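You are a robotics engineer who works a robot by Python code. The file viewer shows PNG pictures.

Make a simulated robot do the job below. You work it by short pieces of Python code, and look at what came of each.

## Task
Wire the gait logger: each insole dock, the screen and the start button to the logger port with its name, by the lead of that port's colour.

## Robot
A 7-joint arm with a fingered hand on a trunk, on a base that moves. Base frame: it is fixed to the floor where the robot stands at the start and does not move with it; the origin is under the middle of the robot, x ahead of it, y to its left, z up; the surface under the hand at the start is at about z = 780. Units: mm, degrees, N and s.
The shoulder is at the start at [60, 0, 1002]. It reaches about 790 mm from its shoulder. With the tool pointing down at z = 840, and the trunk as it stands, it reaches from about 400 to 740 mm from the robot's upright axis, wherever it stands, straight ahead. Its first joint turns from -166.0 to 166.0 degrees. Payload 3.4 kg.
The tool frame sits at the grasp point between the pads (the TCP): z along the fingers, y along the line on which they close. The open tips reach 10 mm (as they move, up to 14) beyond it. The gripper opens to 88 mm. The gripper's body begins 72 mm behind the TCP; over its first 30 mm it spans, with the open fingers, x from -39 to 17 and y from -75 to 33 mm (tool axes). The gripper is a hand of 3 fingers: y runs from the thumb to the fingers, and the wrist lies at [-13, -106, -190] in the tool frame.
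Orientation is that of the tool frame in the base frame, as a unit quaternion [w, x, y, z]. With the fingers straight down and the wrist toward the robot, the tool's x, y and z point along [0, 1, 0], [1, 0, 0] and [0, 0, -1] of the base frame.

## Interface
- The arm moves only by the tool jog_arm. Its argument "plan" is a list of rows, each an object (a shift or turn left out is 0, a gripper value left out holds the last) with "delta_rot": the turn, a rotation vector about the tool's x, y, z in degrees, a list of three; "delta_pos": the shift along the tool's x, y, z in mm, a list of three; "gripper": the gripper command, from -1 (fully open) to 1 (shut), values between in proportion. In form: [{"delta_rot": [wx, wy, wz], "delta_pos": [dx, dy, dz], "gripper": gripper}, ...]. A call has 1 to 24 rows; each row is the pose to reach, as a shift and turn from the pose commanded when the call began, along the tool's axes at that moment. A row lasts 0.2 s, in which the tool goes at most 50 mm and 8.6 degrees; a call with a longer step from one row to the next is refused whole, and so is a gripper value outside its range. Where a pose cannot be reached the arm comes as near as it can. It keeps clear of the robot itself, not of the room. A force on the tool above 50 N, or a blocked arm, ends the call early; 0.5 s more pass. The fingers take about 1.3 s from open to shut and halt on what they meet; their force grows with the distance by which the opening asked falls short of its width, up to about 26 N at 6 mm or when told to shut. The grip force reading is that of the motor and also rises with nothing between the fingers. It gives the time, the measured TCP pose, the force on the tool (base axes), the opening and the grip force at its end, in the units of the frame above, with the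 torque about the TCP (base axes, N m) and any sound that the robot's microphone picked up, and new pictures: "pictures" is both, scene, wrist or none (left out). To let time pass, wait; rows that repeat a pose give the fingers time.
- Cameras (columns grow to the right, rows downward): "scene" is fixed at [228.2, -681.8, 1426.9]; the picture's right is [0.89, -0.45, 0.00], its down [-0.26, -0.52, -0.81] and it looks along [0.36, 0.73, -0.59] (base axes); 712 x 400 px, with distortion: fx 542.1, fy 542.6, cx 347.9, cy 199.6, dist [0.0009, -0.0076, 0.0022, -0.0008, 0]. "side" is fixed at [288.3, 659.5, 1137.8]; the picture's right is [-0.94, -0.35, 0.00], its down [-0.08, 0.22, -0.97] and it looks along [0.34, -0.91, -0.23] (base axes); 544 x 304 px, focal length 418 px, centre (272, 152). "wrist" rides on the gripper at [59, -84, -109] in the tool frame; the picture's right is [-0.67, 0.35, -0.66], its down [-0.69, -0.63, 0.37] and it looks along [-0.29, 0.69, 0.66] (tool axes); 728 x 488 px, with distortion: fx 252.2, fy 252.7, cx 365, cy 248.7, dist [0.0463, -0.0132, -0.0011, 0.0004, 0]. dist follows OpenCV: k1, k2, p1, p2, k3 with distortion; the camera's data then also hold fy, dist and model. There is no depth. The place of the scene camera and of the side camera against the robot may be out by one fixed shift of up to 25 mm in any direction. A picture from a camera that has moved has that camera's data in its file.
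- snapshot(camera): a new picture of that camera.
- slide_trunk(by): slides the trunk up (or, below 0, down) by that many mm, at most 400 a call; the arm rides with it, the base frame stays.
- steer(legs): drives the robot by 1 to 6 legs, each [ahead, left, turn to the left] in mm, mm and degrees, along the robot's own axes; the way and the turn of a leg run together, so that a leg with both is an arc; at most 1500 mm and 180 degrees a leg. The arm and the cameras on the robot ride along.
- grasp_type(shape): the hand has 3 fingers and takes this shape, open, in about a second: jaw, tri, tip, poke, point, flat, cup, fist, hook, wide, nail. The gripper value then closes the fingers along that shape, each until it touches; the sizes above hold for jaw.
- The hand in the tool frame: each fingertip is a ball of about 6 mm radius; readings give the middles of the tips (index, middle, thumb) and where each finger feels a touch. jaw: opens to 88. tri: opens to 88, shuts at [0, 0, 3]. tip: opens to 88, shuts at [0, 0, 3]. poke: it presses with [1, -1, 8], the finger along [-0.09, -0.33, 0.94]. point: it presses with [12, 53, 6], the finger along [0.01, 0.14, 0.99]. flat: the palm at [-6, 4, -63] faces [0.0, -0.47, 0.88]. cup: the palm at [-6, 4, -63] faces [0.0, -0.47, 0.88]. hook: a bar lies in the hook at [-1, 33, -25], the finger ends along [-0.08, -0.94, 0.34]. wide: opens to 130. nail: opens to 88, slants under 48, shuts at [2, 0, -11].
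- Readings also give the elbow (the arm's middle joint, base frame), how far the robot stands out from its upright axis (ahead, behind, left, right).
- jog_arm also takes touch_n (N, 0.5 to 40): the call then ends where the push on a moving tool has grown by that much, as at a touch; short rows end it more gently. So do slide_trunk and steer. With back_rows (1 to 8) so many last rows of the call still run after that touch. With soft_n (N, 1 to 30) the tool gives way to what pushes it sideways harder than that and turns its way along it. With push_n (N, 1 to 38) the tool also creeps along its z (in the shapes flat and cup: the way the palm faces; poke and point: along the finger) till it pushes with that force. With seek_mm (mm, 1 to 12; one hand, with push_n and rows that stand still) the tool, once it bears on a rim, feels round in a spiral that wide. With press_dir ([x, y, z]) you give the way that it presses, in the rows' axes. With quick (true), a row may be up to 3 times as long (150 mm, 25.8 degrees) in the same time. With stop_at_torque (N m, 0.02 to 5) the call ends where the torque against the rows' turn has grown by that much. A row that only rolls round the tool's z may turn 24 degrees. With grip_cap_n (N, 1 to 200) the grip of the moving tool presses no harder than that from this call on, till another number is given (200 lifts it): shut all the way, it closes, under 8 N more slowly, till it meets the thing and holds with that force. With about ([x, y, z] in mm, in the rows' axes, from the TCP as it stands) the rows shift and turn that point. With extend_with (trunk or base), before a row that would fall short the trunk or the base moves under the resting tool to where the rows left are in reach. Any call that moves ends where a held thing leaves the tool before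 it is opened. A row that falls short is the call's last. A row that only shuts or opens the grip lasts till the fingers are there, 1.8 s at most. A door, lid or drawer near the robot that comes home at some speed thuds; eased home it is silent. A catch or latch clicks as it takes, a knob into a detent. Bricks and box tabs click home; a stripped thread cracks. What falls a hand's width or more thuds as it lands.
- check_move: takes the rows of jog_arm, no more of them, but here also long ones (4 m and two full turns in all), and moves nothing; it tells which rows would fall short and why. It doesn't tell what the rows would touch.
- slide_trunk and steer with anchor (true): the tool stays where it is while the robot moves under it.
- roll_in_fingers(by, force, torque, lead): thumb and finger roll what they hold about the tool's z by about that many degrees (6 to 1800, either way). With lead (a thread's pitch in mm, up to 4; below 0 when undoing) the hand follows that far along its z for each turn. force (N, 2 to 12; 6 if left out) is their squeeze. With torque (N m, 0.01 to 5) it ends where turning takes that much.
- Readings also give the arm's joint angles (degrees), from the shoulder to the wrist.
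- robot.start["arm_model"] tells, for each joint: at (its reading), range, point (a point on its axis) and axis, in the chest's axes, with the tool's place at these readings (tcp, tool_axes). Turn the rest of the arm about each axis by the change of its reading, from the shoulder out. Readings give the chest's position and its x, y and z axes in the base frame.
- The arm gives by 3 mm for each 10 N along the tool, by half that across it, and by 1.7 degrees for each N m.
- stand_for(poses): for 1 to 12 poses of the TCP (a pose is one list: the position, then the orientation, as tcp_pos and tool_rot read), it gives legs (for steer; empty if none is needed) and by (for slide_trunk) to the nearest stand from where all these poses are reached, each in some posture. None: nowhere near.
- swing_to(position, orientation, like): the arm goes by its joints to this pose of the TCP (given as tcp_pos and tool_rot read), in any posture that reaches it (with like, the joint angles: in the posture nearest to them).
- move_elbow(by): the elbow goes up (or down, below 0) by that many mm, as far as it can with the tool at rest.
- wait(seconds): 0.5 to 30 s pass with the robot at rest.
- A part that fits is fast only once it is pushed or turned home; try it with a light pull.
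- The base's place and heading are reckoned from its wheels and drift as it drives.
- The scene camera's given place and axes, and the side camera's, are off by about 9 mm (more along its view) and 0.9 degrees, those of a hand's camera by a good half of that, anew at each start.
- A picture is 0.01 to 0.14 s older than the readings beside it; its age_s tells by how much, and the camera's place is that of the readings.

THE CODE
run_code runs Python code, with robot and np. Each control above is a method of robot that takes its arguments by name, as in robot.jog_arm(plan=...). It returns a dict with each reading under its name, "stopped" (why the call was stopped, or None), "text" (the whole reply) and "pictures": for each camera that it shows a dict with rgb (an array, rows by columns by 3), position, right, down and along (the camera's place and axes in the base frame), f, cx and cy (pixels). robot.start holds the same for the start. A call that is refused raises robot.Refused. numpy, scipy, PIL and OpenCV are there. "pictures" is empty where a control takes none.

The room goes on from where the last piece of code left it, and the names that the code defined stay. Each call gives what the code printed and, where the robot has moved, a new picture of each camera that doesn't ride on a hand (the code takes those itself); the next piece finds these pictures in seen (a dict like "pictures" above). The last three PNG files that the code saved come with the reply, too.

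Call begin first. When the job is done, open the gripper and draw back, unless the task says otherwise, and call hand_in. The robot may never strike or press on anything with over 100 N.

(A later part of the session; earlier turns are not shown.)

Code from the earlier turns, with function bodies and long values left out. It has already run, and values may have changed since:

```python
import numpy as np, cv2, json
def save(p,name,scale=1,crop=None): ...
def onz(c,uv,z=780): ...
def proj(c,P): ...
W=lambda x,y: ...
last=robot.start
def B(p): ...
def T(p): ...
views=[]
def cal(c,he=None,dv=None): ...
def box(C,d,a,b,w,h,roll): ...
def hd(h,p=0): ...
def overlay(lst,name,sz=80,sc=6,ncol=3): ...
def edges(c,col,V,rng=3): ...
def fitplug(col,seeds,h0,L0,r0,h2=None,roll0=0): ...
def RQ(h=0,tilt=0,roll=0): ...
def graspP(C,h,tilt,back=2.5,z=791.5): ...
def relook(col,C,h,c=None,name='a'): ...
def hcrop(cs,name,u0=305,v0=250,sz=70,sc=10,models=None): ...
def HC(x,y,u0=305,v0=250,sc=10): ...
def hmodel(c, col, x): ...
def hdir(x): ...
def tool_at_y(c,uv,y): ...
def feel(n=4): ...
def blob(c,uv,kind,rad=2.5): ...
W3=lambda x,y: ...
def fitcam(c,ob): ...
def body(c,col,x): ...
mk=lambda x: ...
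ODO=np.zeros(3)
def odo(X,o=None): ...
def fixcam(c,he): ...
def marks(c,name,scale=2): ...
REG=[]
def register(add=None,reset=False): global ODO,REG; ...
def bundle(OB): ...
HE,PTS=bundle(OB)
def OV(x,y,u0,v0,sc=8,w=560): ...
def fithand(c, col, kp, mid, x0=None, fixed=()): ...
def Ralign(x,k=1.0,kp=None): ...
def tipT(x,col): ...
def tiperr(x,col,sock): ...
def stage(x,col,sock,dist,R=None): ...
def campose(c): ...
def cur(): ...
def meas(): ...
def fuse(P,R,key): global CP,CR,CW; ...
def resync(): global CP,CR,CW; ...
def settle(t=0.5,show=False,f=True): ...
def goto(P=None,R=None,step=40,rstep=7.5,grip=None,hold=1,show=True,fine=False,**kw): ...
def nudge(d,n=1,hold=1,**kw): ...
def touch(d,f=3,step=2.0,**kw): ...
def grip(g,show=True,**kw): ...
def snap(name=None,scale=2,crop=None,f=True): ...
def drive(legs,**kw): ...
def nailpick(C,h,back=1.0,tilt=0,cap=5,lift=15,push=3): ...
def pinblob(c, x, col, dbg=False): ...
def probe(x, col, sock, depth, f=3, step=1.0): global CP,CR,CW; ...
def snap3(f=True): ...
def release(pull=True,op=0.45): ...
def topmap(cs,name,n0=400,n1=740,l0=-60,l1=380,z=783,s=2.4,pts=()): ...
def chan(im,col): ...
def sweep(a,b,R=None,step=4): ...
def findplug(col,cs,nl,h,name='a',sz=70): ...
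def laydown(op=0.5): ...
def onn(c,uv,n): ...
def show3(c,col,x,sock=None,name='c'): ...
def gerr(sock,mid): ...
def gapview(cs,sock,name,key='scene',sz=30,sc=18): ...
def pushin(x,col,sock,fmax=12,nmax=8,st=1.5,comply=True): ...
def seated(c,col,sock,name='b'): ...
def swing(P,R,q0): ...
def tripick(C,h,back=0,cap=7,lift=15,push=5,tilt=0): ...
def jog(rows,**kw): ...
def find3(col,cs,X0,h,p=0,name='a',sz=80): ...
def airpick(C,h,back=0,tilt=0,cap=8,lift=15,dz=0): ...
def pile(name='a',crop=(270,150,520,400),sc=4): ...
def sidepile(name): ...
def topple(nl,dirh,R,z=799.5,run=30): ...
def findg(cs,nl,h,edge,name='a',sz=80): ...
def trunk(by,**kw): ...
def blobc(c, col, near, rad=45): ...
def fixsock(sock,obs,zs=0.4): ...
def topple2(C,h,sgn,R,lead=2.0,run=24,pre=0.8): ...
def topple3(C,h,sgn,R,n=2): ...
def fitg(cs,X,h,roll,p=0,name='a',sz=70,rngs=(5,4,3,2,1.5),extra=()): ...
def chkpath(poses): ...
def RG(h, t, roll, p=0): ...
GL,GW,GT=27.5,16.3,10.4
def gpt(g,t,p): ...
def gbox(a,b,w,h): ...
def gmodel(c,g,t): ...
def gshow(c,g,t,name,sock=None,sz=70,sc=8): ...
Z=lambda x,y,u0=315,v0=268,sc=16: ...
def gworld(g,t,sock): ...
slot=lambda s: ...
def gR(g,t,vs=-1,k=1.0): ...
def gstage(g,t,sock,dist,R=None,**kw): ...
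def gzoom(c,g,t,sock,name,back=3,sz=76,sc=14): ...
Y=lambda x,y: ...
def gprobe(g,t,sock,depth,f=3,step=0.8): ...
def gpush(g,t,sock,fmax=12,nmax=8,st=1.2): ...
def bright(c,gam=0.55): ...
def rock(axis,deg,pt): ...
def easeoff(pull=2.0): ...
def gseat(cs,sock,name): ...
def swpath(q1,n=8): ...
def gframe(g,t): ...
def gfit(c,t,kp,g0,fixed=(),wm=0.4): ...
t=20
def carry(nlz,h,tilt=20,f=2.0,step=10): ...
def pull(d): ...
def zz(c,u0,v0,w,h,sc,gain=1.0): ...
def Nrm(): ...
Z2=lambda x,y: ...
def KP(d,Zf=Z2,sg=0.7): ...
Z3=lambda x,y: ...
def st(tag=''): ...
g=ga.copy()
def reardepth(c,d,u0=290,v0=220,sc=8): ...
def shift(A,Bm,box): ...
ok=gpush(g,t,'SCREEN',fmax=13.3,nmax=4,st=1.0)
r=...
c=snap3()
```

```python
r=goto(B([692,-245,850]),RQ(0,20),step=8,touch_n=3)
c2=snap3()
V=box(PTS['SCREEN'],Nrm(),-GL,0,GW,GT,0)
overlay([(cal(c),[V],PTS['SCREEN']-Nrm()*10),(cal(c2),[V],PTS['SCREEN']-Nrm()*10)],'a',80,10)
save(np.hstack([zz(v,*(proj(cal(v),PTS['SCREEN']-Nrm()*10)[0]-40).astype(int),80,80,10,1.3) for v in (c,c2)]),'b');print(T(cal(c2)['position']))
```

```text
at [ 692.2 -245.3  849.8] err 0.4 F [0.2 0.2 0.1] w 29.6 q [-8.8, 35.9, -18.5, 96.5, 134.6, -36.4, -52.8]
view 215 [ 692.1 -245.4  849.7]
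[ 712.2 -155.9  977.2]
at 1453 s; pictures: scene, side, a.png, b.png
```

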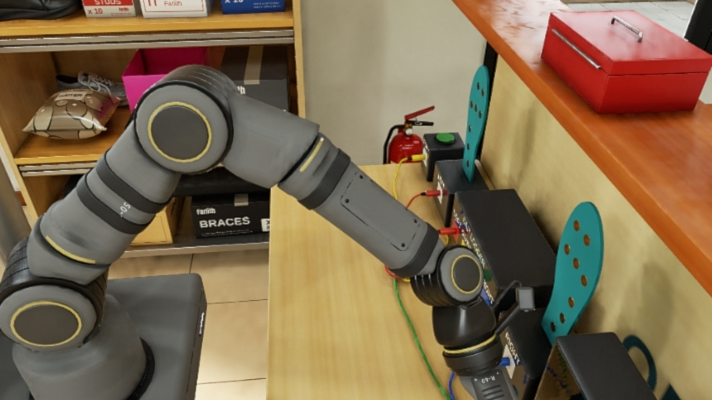

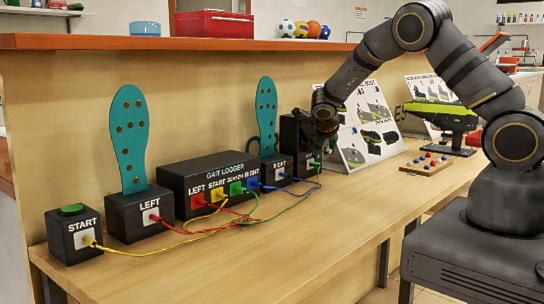

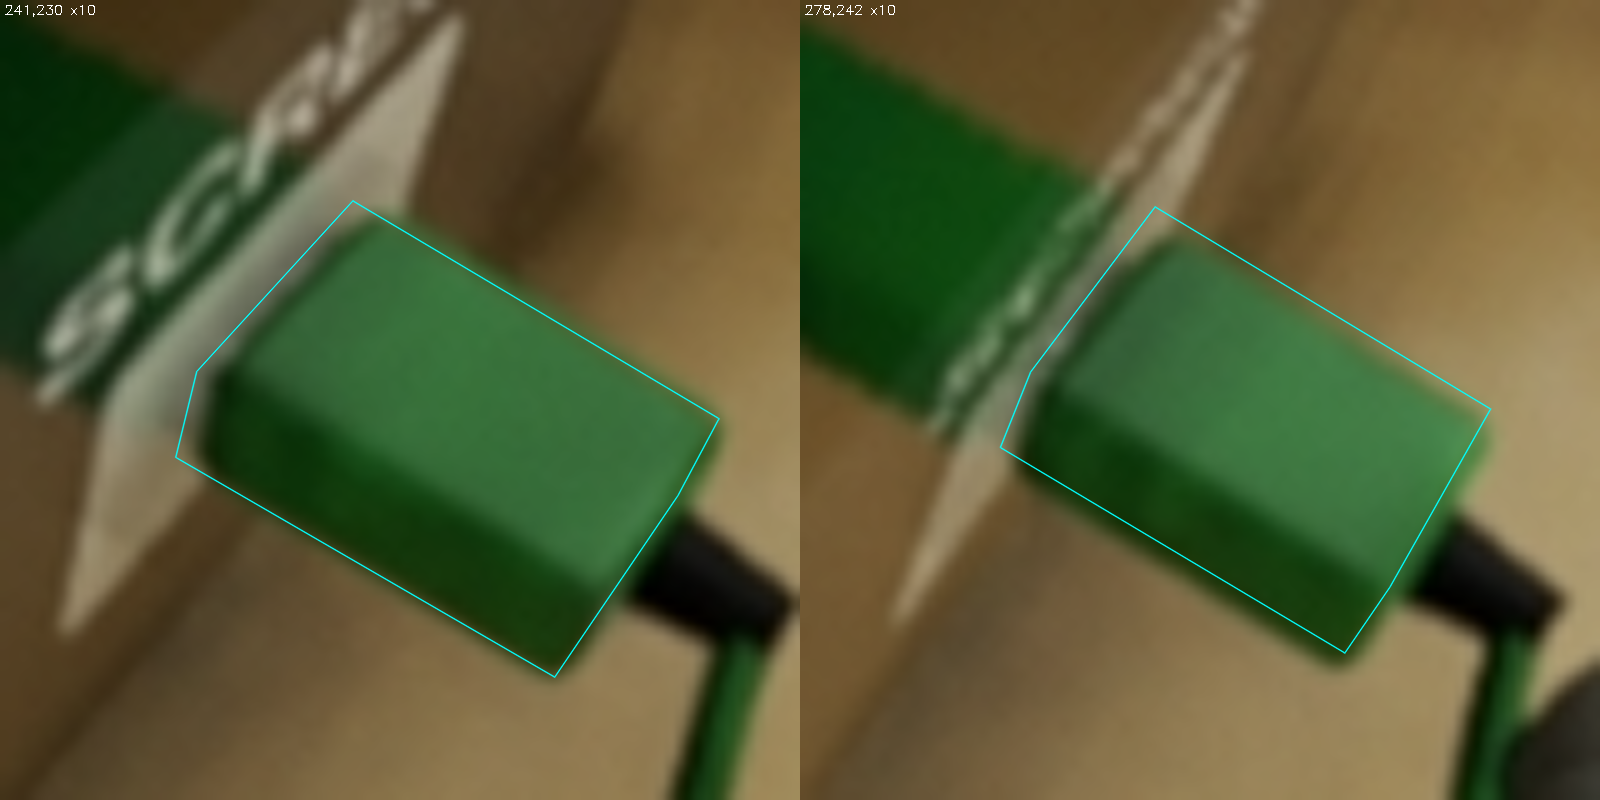

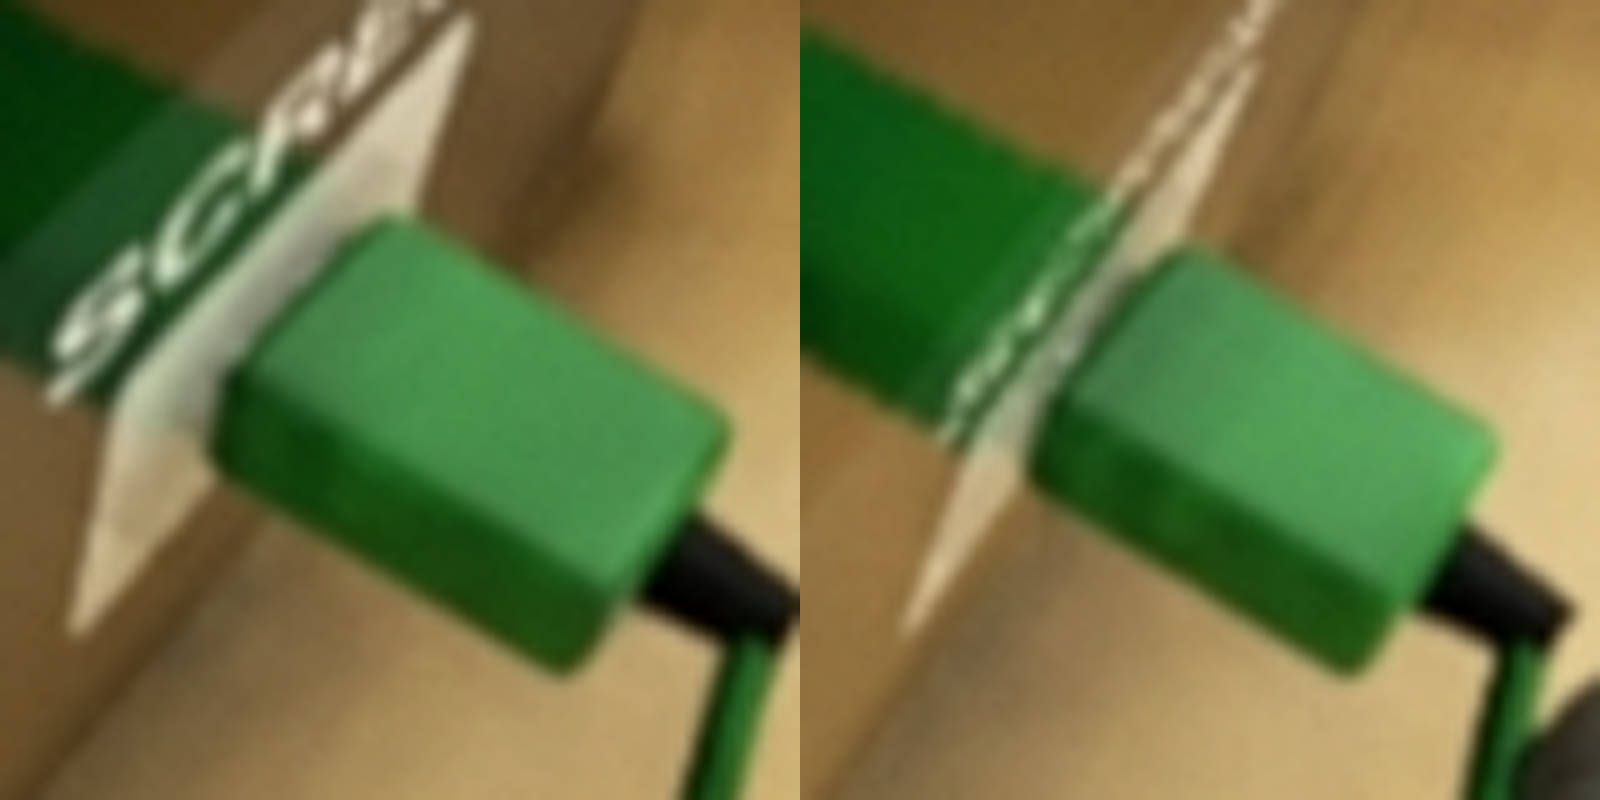

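```python
def graze(sock,n=696,z=856):
    s=T(PTS[sock]);r=goto(B([n+s[0]-732,s[1]+7,z]),RQ(0,20),step=25,touch_n=3)
    assert not r['stopped']
    c=snap();return c
def gz(v,sock,sz=70,sc=10): return zz(v,*(proj(cal(v),PTS[sock]-Nrm()*10)[0]-sz//2).astype(int),sz,sz,sc,1.3)
print(chkpath([(B([696,l,856]),RQ(0,20)) for l in (-105,4,62,120)]))
GV={}
r=goto(B([690,-245,858]),RQ(0,20),step=10)
for s_ in ('RIGHT','Lblu','Lgrn','Lyel'): GV[s_]=graze(s_)
save(np.vstack([np.hstack([gz(GV[a],a) for a in p]) for p in (('RIGHT','Lblu'),('Lgrn','Lyel'))]),'a')
save(GV['Lyel'],'b',2)
```

```text
every row is in reach
fingertips at the last pose, as now bent (base frame): [[684.0, -153.0, 866.0], [675.0, -124.0, 891.0], [699.0, -113.0, 867.0]]
at [ 690.1 -244.9  858.2] err 0.2 F [0.  0.3 0.4] w 29.6 q [-8.6, 34.2, -18.2, 97.2, 134.5, -36.8, -53.9]
at [ 694.4 -106.2  855.9] err 0.5 F [0.  0.3 0.2] w 29.6 q [-22.9, 36.3, -13.5, 93.3, 136.0, -50.8, -42.2]
view 216 [ 694.4 -105.9  855.9]
at [693.6   1.5 855.8] err 0.7 F [-0.1  0.1 -0.1] w 29.6 q [-31.8, 42.7, -9.5, 81.8, 139.8, -62.9, -37.4]
view 217 [693.6   1.7 855.4]
at [693.1  60.5 855.6] err 1.1 F [ 0.1 -0.3  0.1] w 29.6 q [-36.2, 49.2, -8.1, 70.5, 142.6, -70.5, -36.2]
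view 218 [693.2  61.  855.1]
at [691.7 118.6 856.9] err 1.0 F [-0.1 -0.1 -0.4] w 29.6 q [-39.3, 56.5, -5.3, 56.6, 143.4, -79.4, -35.8]
view 219 [691.5 118.8 857. ]
at 1475 s; pictures: scene, side, a.png, b.png
```

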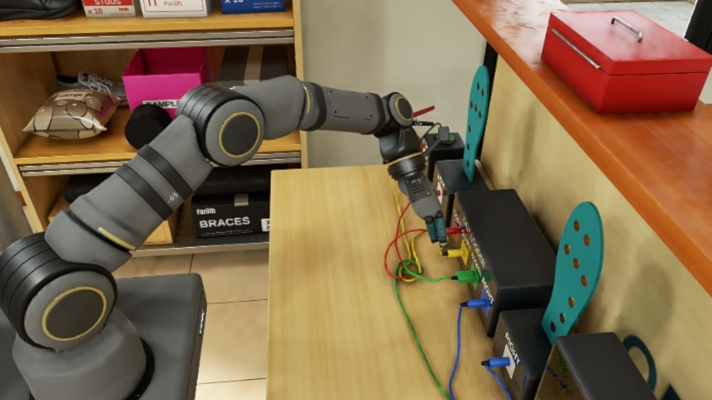

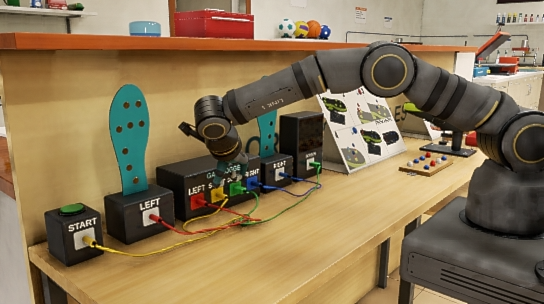

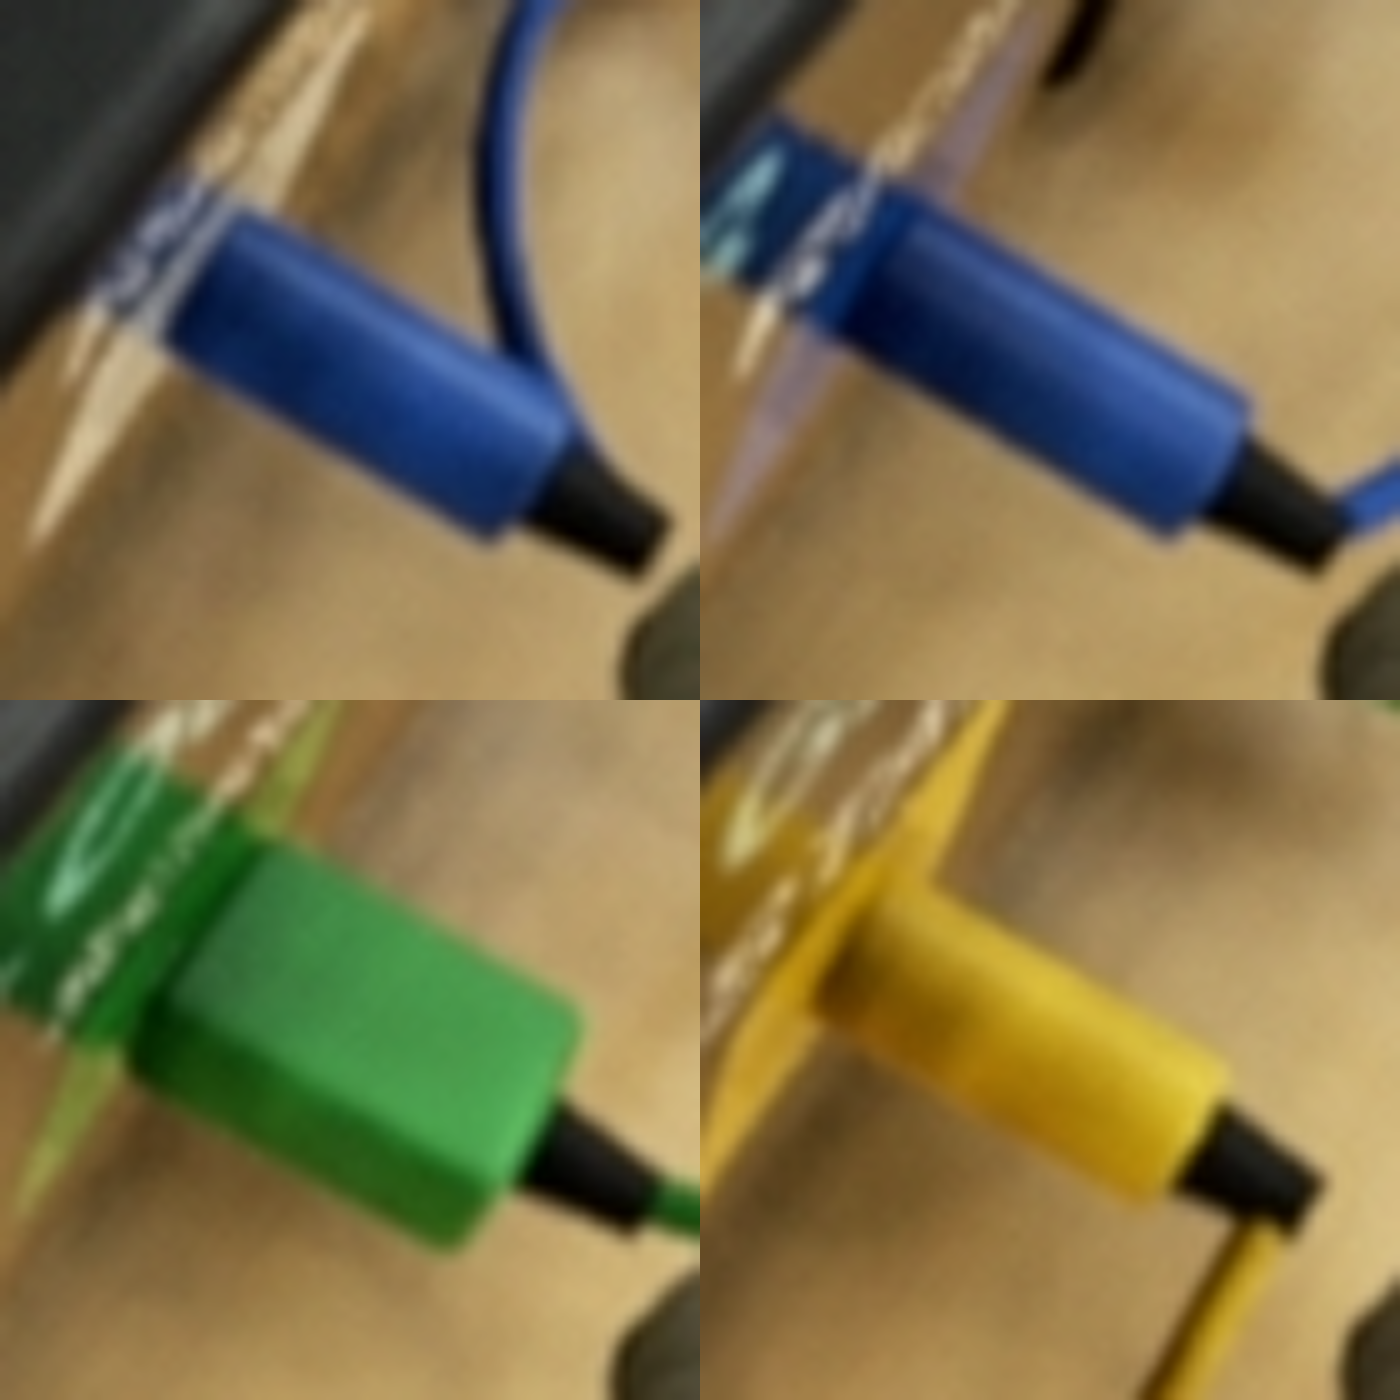

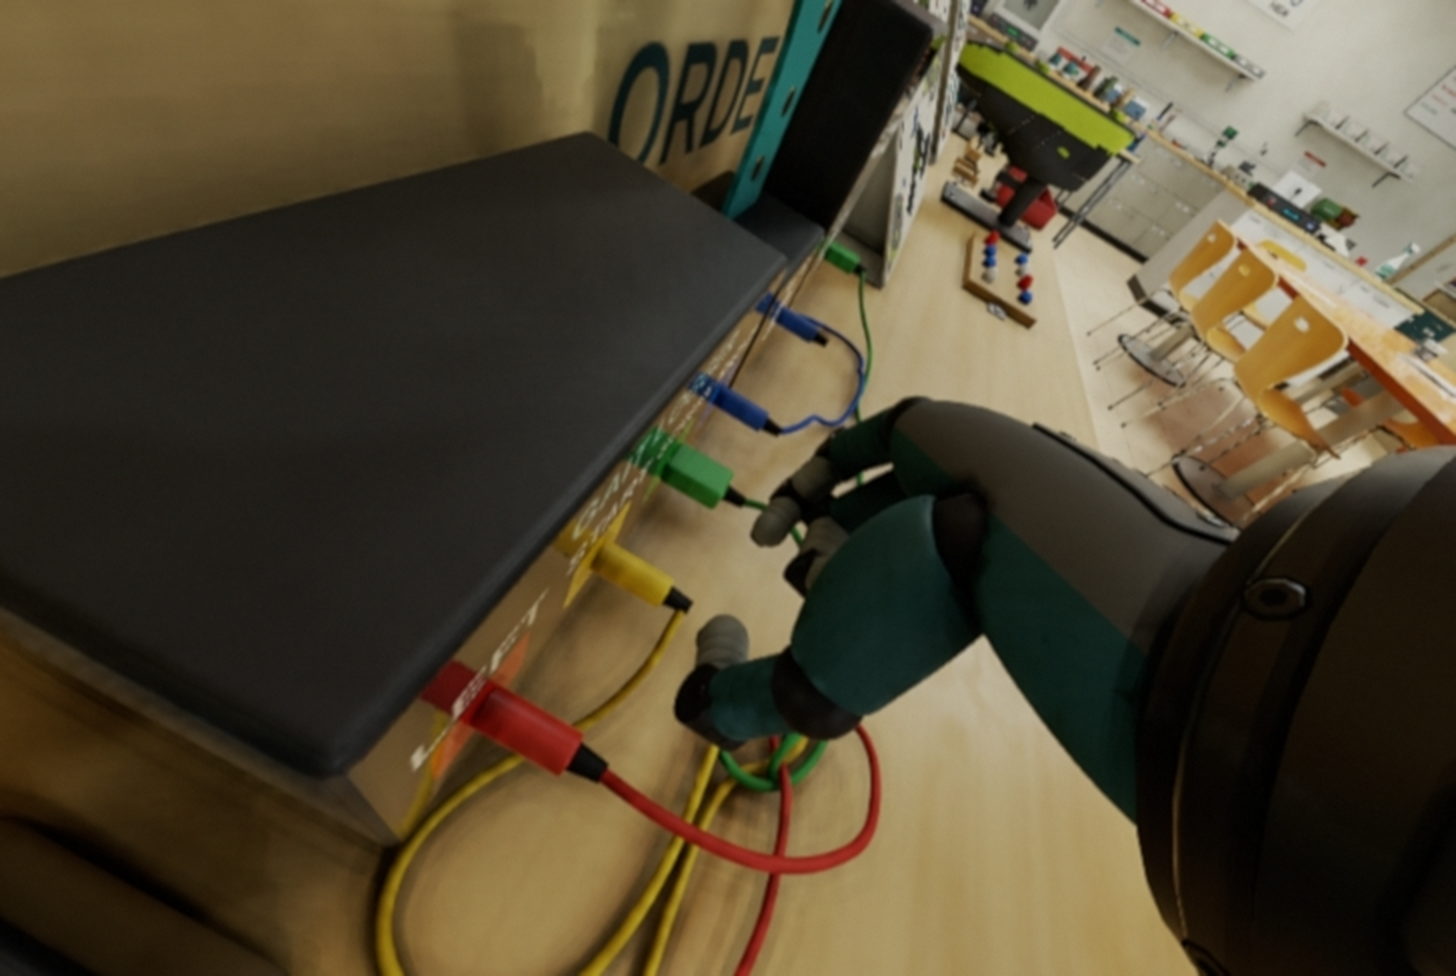

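```python
r=goto(B([680,60,865]),RQ(0,20),step=25)
r=goto(B([680,-254,865]),views[213]['R'],step=35)
r=goto(B([716,-254,840]),None,step=6,touch_n=3)
r=touch(B([0,0,-24.5]),2.5,2.0);settle();st()
grip(1,grip_cap_n=6);settle();st();grip(1,grip_cap_n=22);settle();st();print(last.get('touch'))
```

```text
at [680.6  60.  865. ] err 0.6 F [ 0.5 -0.1  0.2] w 29.6 q [-37.5, 45.2, -8.6, 75.1, 142.6, -70.3, -35.5]
at [ 679.2 -254.2  865.7] err 1.1 F [ 0.  -0.2 -0.1] w 29.6 q [-8.9, 32.9, -19.3, 97.3, 136.7, -40.5, -56.9]
at [ 715.6 -254.3  840.1] err 0.5 F [ 0.3 -0.3  0. ] w 29.6 q [-6.1, 42.9, -16.6, 85.9, 138.8, -41.8, -57.7]
touch [ 715.  -254.   816.9] F [ 0.3 -0.4 -0.3] stop None
 [ 714.9 -254.1  816.5] cmd [ 715.4 -254.2  815.9] F [-0.5 -0.2 -0.1] [0.0, 20.8, -10.7] [0.8, -20.9, -11.6] 0.1
grip 13.4 6.1 None
 [ 713.7 -253.5  815.7] cmd [ 715.1 -254.1  815.8] F [-0.1 -0.3 -0.1] [2.6, 11.0, -10.0] [2.5, -15.4, -12.4] 6.5
grip 11.7 21.5 None
 [ 713.5 -253.7  816.1] cmd [ 714.8 -254.   815.9] F [-0.6 -0.5  0.1] [2.6, 10.7, -9.8] [1.5, -15.0, -10.7] 22.2
[[1.0, 6.8, -7.3], None, [0.1, -10.8, -7.3]]
at 1490 s; pictures: scene, side
```

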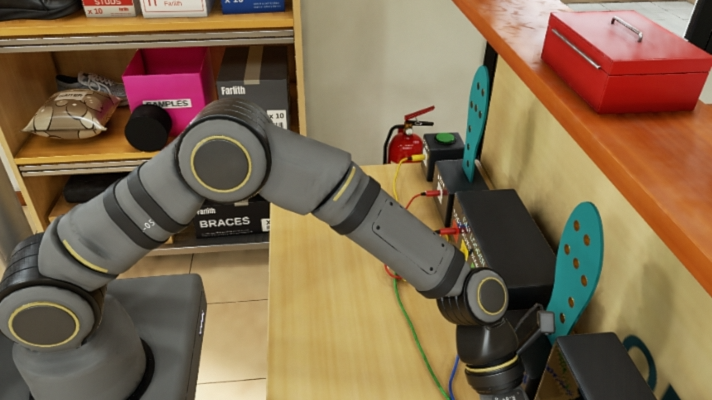

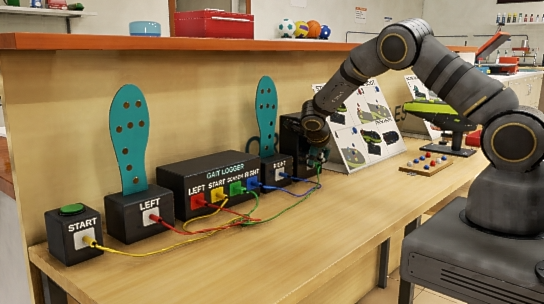

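```python
ref=views[203]['scene']['rgb']
nudge(T(Nrm()*4),4,2);st()
for k in range(8):
    F=T(last['mean force'])
    if -F[0]>14.3: break
    lat=np.r_[0,np.clip(F[1:]*0.2,-.4,.4)*(abs(F[1:])>1.2)]
    r=nudge(T(Nrm()*1.0)+lat,1,2);st(r.get('heard'))
    if -T(last['mean force'])[0]>12:
        sh=shift(ref,robot.snapshot(camera='scene')['pictures']['scene']['rgb'],(585,325,660,398));print(sh)
        if np.abs(sh[0]).max()>0.7: break
        settle()
```

```text
[ 715.2 -254.4  816.5] cmd [ 718.8 -254.   815.9] F [-6.4 -0.3 -0.2] [2.4, 11.1, -8.8] [1.6, -15.2, -10.9] 22.2
None [ 717.5 -255.8  815.6] cmd [ 719.8 -254.1  815.9] F [-7.8  0.4  0.2] [2.4, 11.1, -8.8] [-0.3, -14.8, -10.8] 22.3
None [ 717.7 -255.7  815.5] cmd [ 720.8 -254.1  815.9] F [-10.4  -0.3   0.4] [2.4, 11.1, -8.8] [-0.1, -13.7, -11.0] 22.0
None [ 718.4 -254.6  815.3] cmd [ 721.8 -254.1  815.9] F [-12.8   0.5  -0.1] [2.4, 11.1, -8.8] [-0.1, -13.7, -11.0] 21.9
(array([0.2, 0.2], dtype=float32), 0.992)
None [ 718.7 -254.2  816. ] cmd [ 722.3 -254.2  815.8] F [-12.8   1.1   0.3] [2.4, 11.1, -8.8] [0.3, -15.3, -10.8] 21.7
(array([0.1, 0.2], dtype=float32), 0.992)
None [ 718.7 -254.2  815.7] cmd [ 722.9 -253.9  815.8] F [-14.    1.2   0.2] [1.5, 11.5, -9.8] [0.3, -15.3, -10.8] 21.9
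(array([0.1, 0.1], dtype=float32), 0.992)
at 1496 s; pictures: scene, side
```

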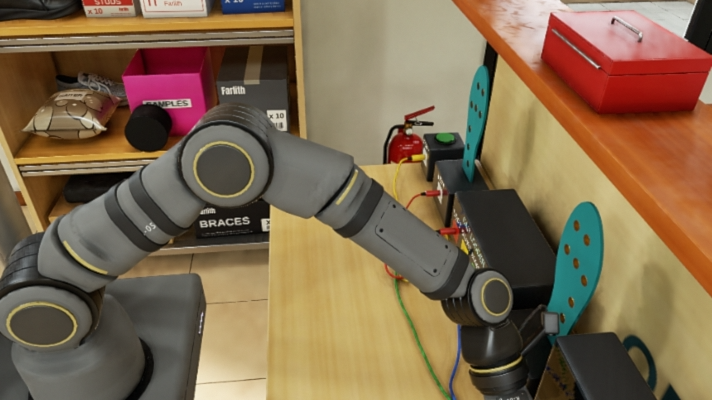

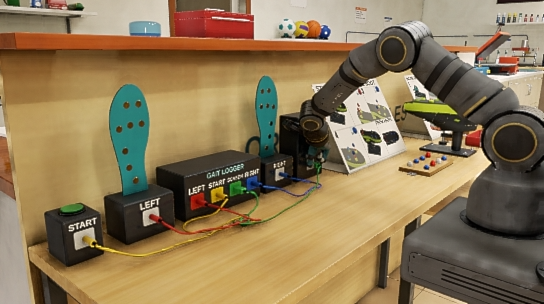

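```python
st()
for k in range(8):
    F=T(last['mean force'])
    if F[0]>-4: break
    nudge(T(-Nrm()*1.5),1,2);st()
r=jog([{'gripper':g_} for g_ in (0.66,0.55,0.4,0.3,0.3,0.3)]);st()
r=touch(B([-4,0,22]),3,2.5)
if not r['stopped']:
    r=goto(B([700,-250,850]),None,step=8,touch_n=3)
    r=goto(B([692,-245,850]),RQ(0,20),step=8,touch_n=3)
c3=snap()
save(np.hstack([gz(v,'SCREEN',80) for v in (c2,c3)]),'a')
```

```text
[ 718.7 -254.2  815.5] cmd [ 722.4 -253.9  815.8] F [-14.4   2.4   0.3] [1.5, 11.5, -9.8] [1.8, -14.7, -10.9] 22.3
 [ 718.6 -254.3  815.5] cmd [ 720.9 -253.9  815.8] F [-11.9   1.6   1.2] [1.5, 11.5, -9.8] [1.8, -14.7, -10.9] 22.1
 [ 718.8 -254.7  815.7] cmd [ 719.4 -253.9  815.8] F [-8.9  1.3  1.4] [1.5, 11.5, -9.8] [1.8, -14.7, -10.9] 22.3
 [ 718.3 -254.6  815.8] cmd [ 717.9 -253.9  815.8] F [-4.   0.1  1.3] [1.5, 11.5, -9.8] [1.8, -14.7, -10.9] 21.5
 [ 720.3 -254.5  815.8] cmd [ 717.9 -253.9  815.8] F [-1.  -0.1  0.1] [1.1, 21.1, -9.3] [0.7, -22.3, -11.3] 0.0
touch [ 716.  -253.3  838.6] F [ 0.2 -0.   0. ] stop None
at [ 700.  -250.2  850. ] err 0.2 F [ 0.4 -0.1  0. ] w 29.2 q [-8.2, 39.2, -18.1, 90.8, 138.1, -41.0, -56.6]
at [ 692.4 -244.9  850. ] err 0.4 F [0.5 0.1 0.2] w 29.2 q [-9.4, 36.2, -19.1, 96.1, 135.8, -36.3, -53.9]
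view 220 [ 692.6 -244.8  849.9]
at 1507 s; pictures: scene, side, a.png
```

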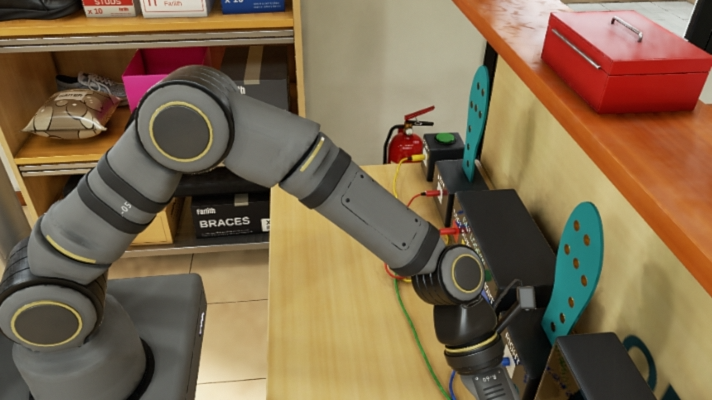

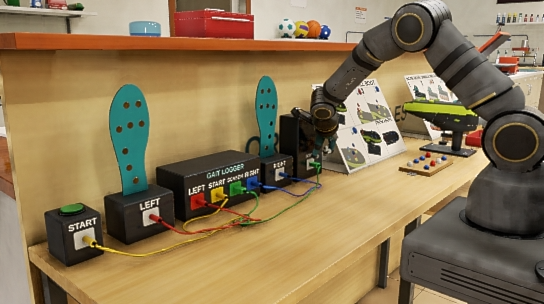

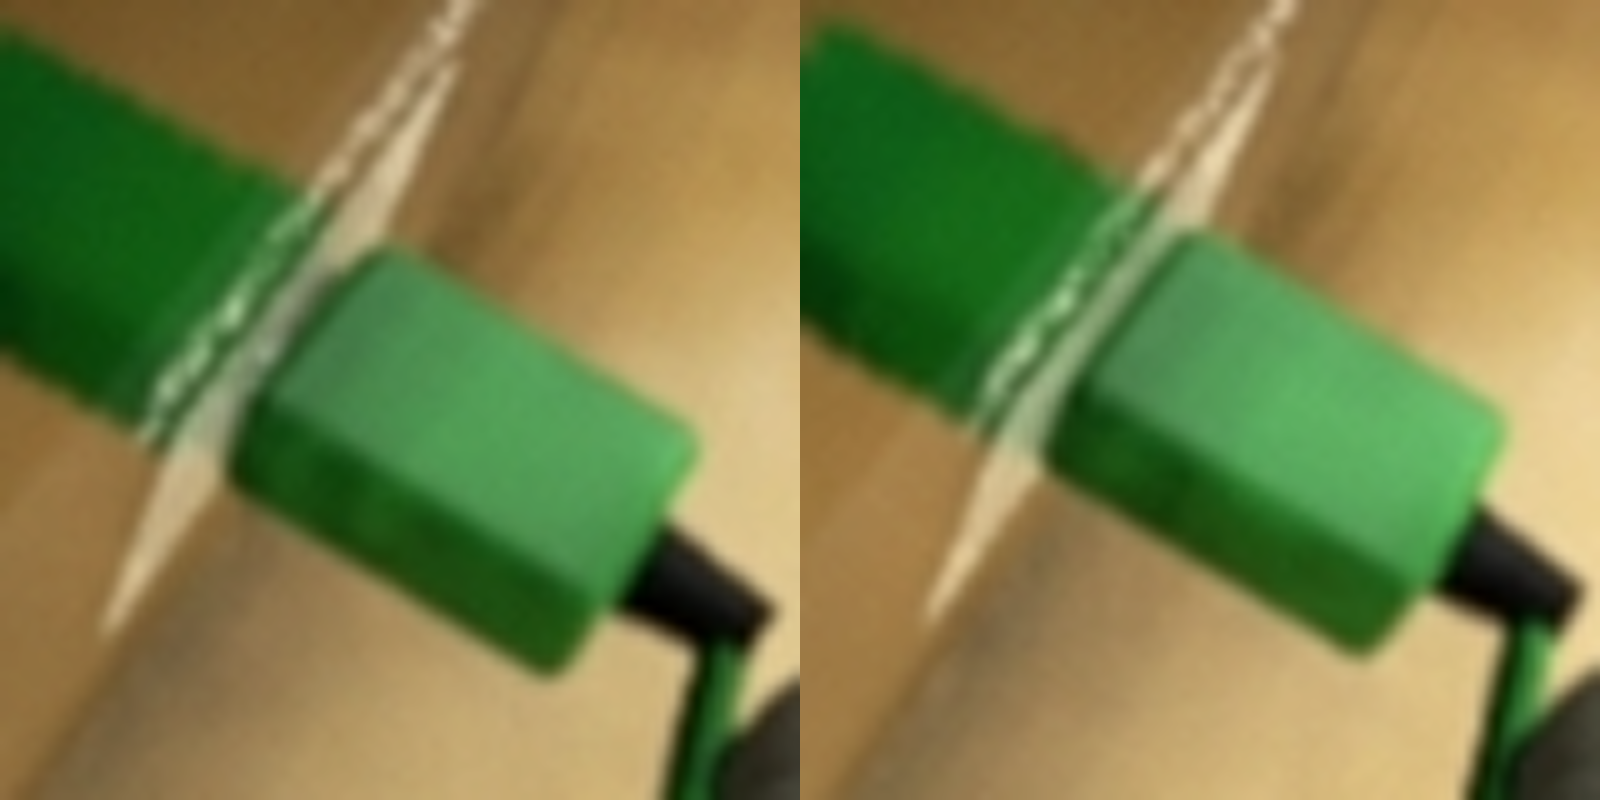

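```python
r=goto(B([620,-160,900]),RQ(0,20),step=30)
r=drive([[0,350,0]])
print(chkpath([(B([690,l,860]),RQ(0,20)) for l in (178,296,432)]))
c=snap3();marks(c,'a')
```

```text
at [ 620.9 -160.1  900.5] err 1.0 F [-0.3  0.3  0. ] w 29.2 q [-22.7, 16.2, -17.9, 114.4, 130.5, -47.3, -43.3]
None [208.1, 194.7, -20.7] [ 125.6  255.2 1006.4] [526.0, 275.0, 269.0, 281.0]
every row is in reach
fingertips at the last pose, as now bent (base frame): [[789.0, 140.0, 870.0], [780.0, 169.0, 895.0], [804.0, 180.0, 871.0]]
view 221 [623.3 190.2 900.9]
{'LEFT': [158.0, 804.0], 'Lblu': [653.0, 340.0], 'Lgrn': [610.0, 382.0], 'Lred': [473.0, 510.0], 'Lyel': [552.0, 436.0], 'R1': [688.0, 165.0], 'R2': [708.0, 113.0], 'R3': [730.0, 48.0], 'RIGHT': [712.0, 284.0], 'SCREEN': [762.0, 234.0]}
at 1513 s; pictures: scene, side, a.png
```

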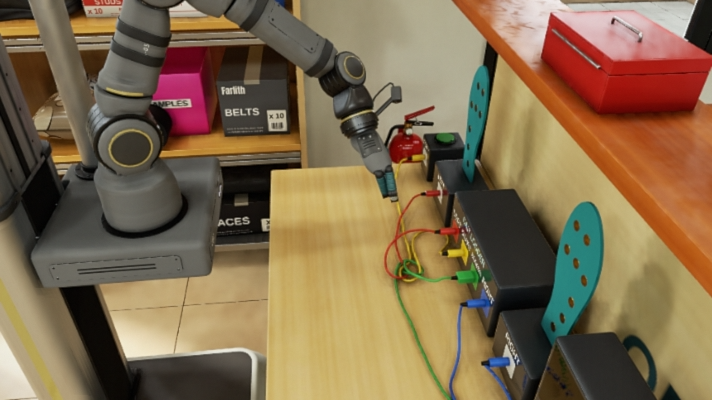

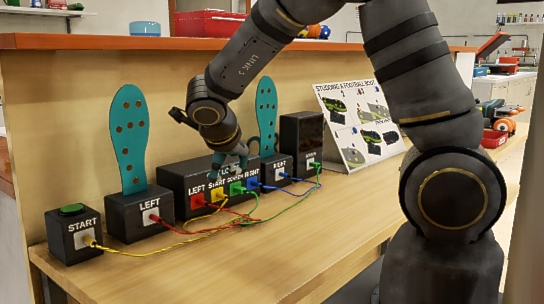

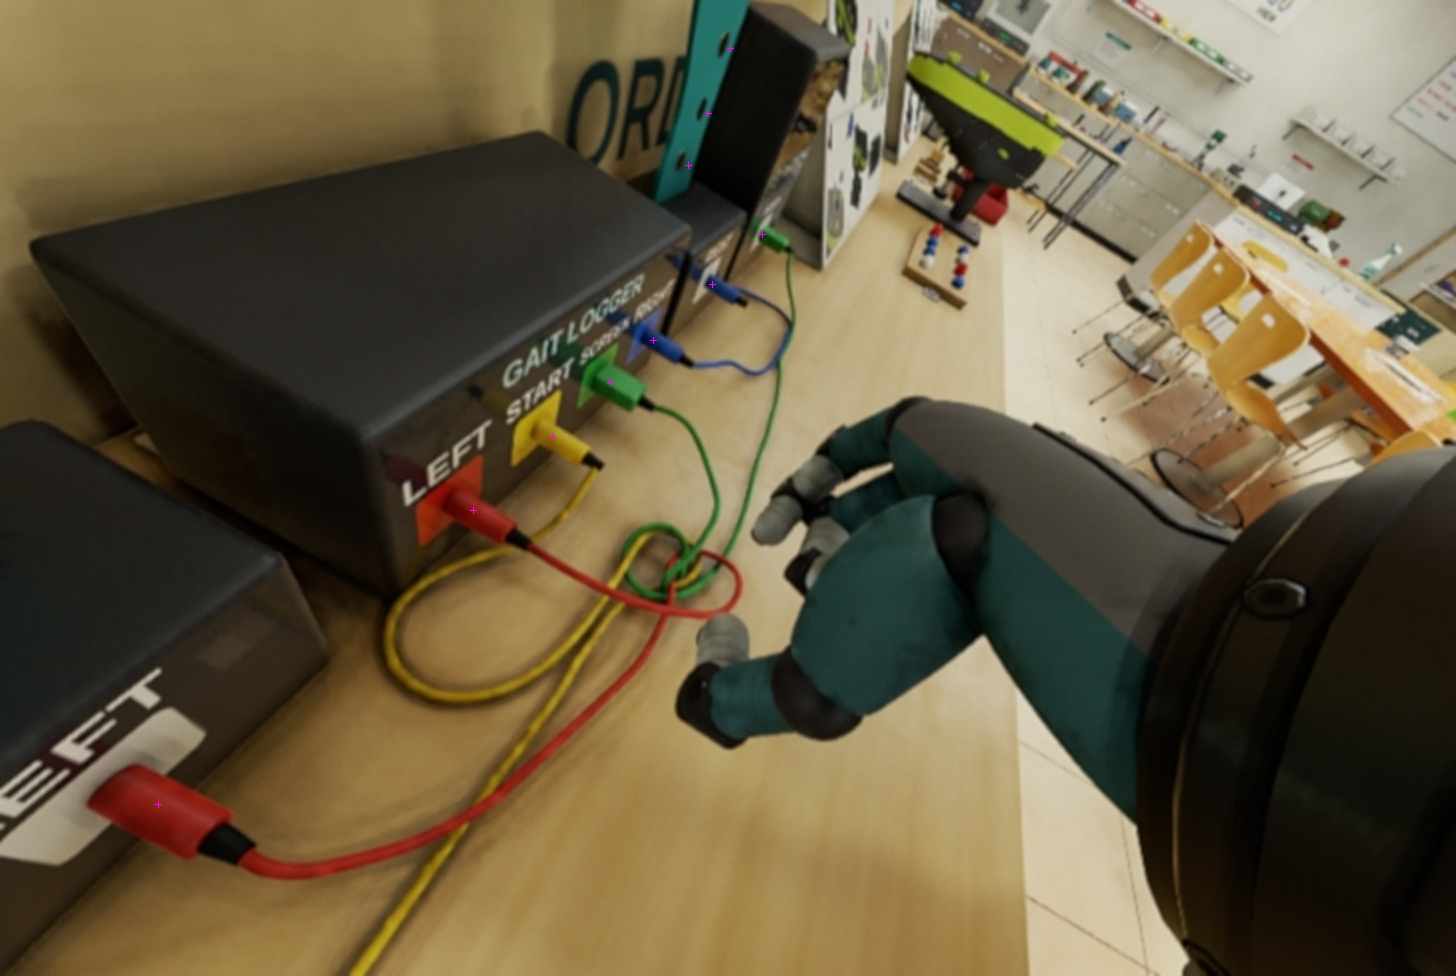

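```python
def Nrm(): return hd(ODO[2]-0.3)
register((221,{'R1':(682,161),'R2':(702,110),'R3':(724,44)}),reset=True)
REG+= [(221,'Lred',W(451,501)),(221,'Lyel',W(536,428)),(221,'LEFT',W(112,786))];register()
for s_ in ('Lred','LEFT','START'): GV[s_]=graze(s_,z=858)
save(np.hstack([gz(GV[a],a,70,8) for a in ('Lred','LEFT','START')]),'a')
save(GV['START'],'b',2)
```

```text
ODO [2.97, 1.64, -0.01] res [0.0, 0.1, -0.0, -0.2, -0.0, 0.2]
ODO [3.32, 1.45, -0.1] res [0.1, 0.0, 0.1, -0.2, 0.1, 0.2, -0.3, -0.3, -0.3, 0.2, 0.2, 0.1]
at [700.6 177.9 857.3] err 0.9 F [ 0.  -0.2 -0.2] w 29.2 q [-15.6, 35.7, -15.1, 94.7, 134.9, -44.4, -47.4]
view 222 [700.7 177.8 856.9]
at [702.5 295.4 857.6] err 0.9 F [-0.  -0.4  0.2] w 29.2 q [-26.2, 39.9, -10.9, 86.6, 138.0, -56.9, -40.4]
view 223 [702.5 295.4 857.3]
at [701.3 431.6 858.4] err 1.3 F [ 0.3 -0.4 -0. ] w 29.2 q [-36.3, 52.1, -6.0, 64.1, 142.2, -74.5, -36.9]
view 224 [700.8 432.2 858.9]
at 1531 s; pictures: scene, side, a.png, b.png
```

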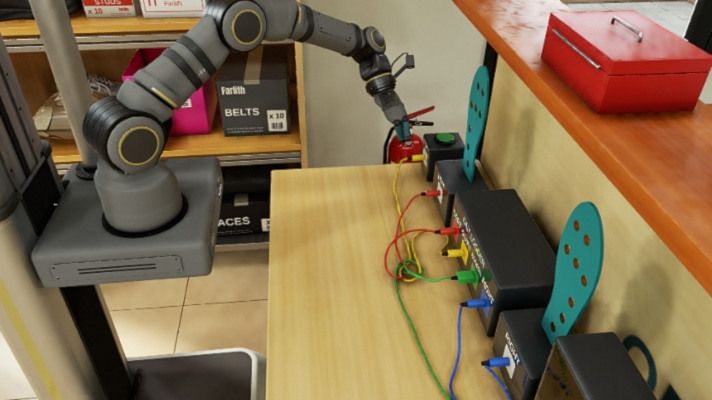

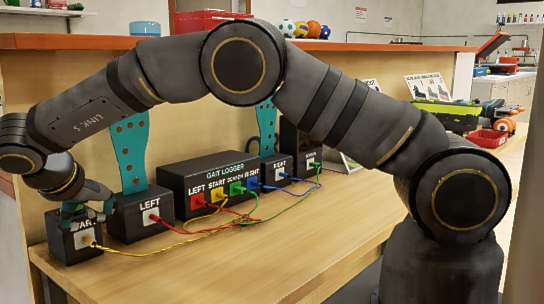

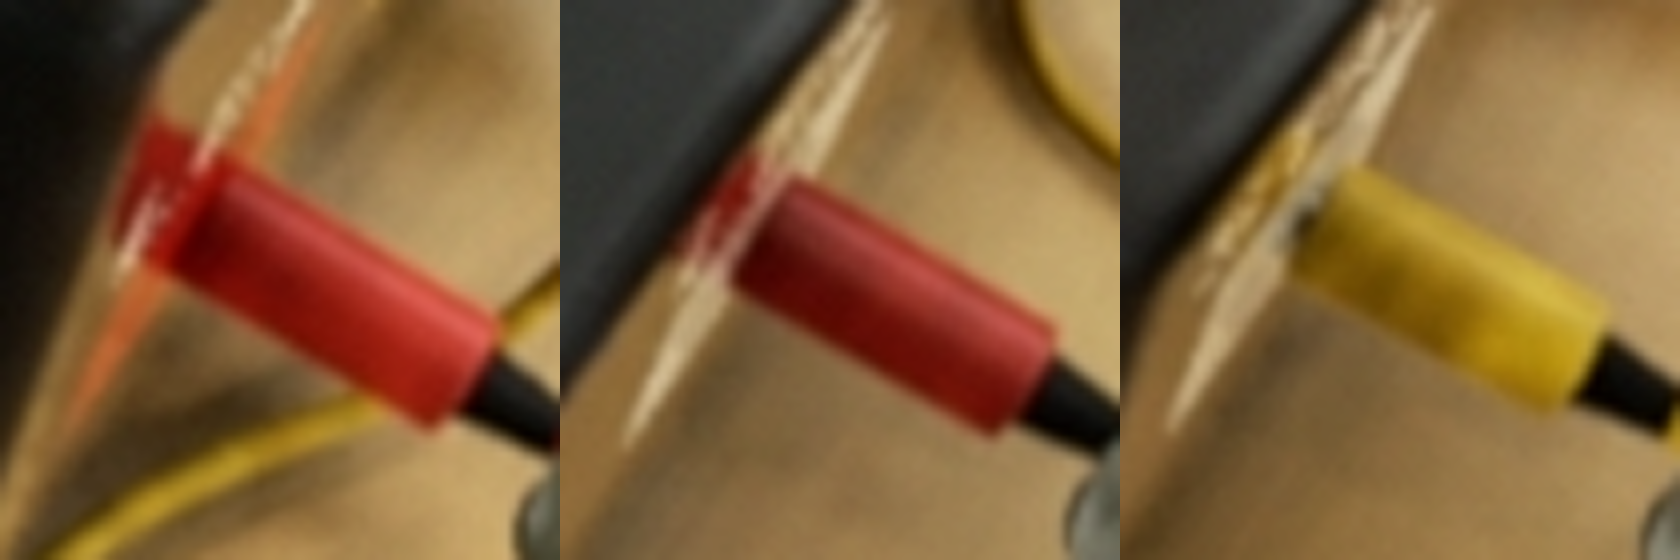

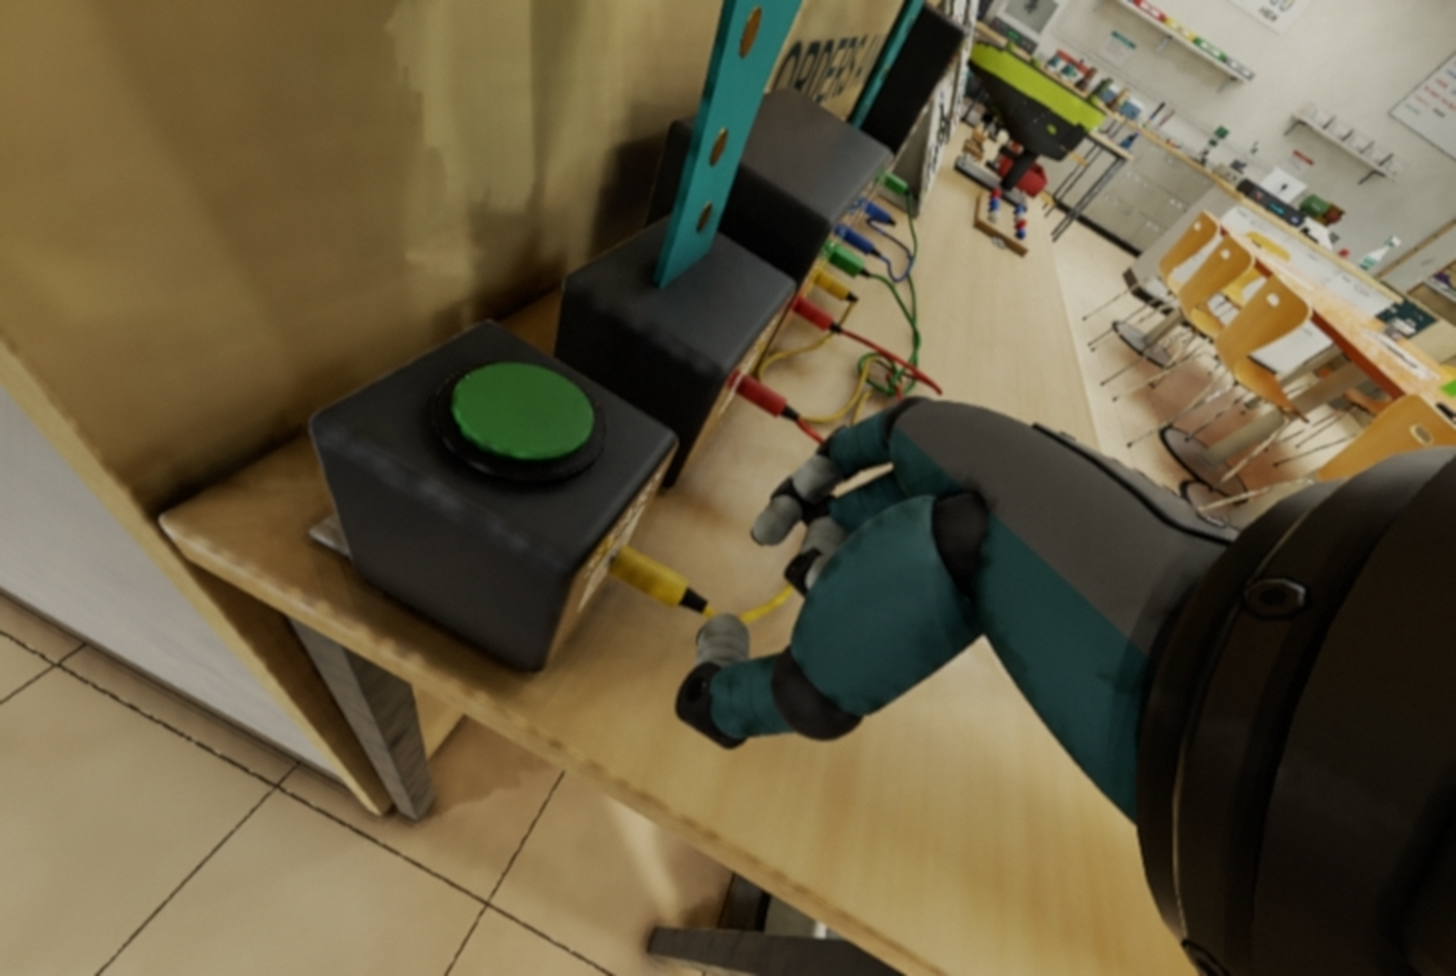

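```python
v=GV['START'];u0=(proj(cal(v),PTS['START']-Nrm()*10)[0]-35).astype(int)
Xf=T(onz(cal(v),Z(205,218,*u0,8),825));Xr=T(onz(cal(v),Z(462,362,*u0,8),825));print(Xf,Xr,T(PTS['START']))
R=RQ(0,20);C=B([Xr[0]+11,(Xf[1]+Xr[1])/2,825.0]);P=C-R@np.array([2,-1.5,-11.]);print(T(P))
print(chkpath([(P+[0,0,20],R),(P,R),(P+Nrm()*12,R)]))
r=goto(P+[0,0,22],R,step=6,touch_n=3,fine=True)
c=snap3();save(zz(c,270,220,150,140,7,1.3),'a')
overlay([(c['side'],[C],C),(c['scene'],[C],C),(cal(c),[C],C)],'b',60,9)
```

```text
[738. 422. 825.] [711.1 421.4 825. ] [738.3 423.7 825.4]
[724.  420.2 814. ]
every row is in reach
fingertips at the last pose, as now bent (base frame): [[828.0, 111.0, 824.0], [819.0, 140.0, 850.0], [843.0, 151.0, 825.0]]
at [724.2 419.9 836. ] err 0.5 F [-0.   0.2  0.1] w 29.2 q [-33.2, 58.2, -5.8, 57.9, 141.8, -73.0, -38.7]
view 225 [724.3 419.7 835.9]
at 1534 s; pictures: scene, side, a.png, b.png
```

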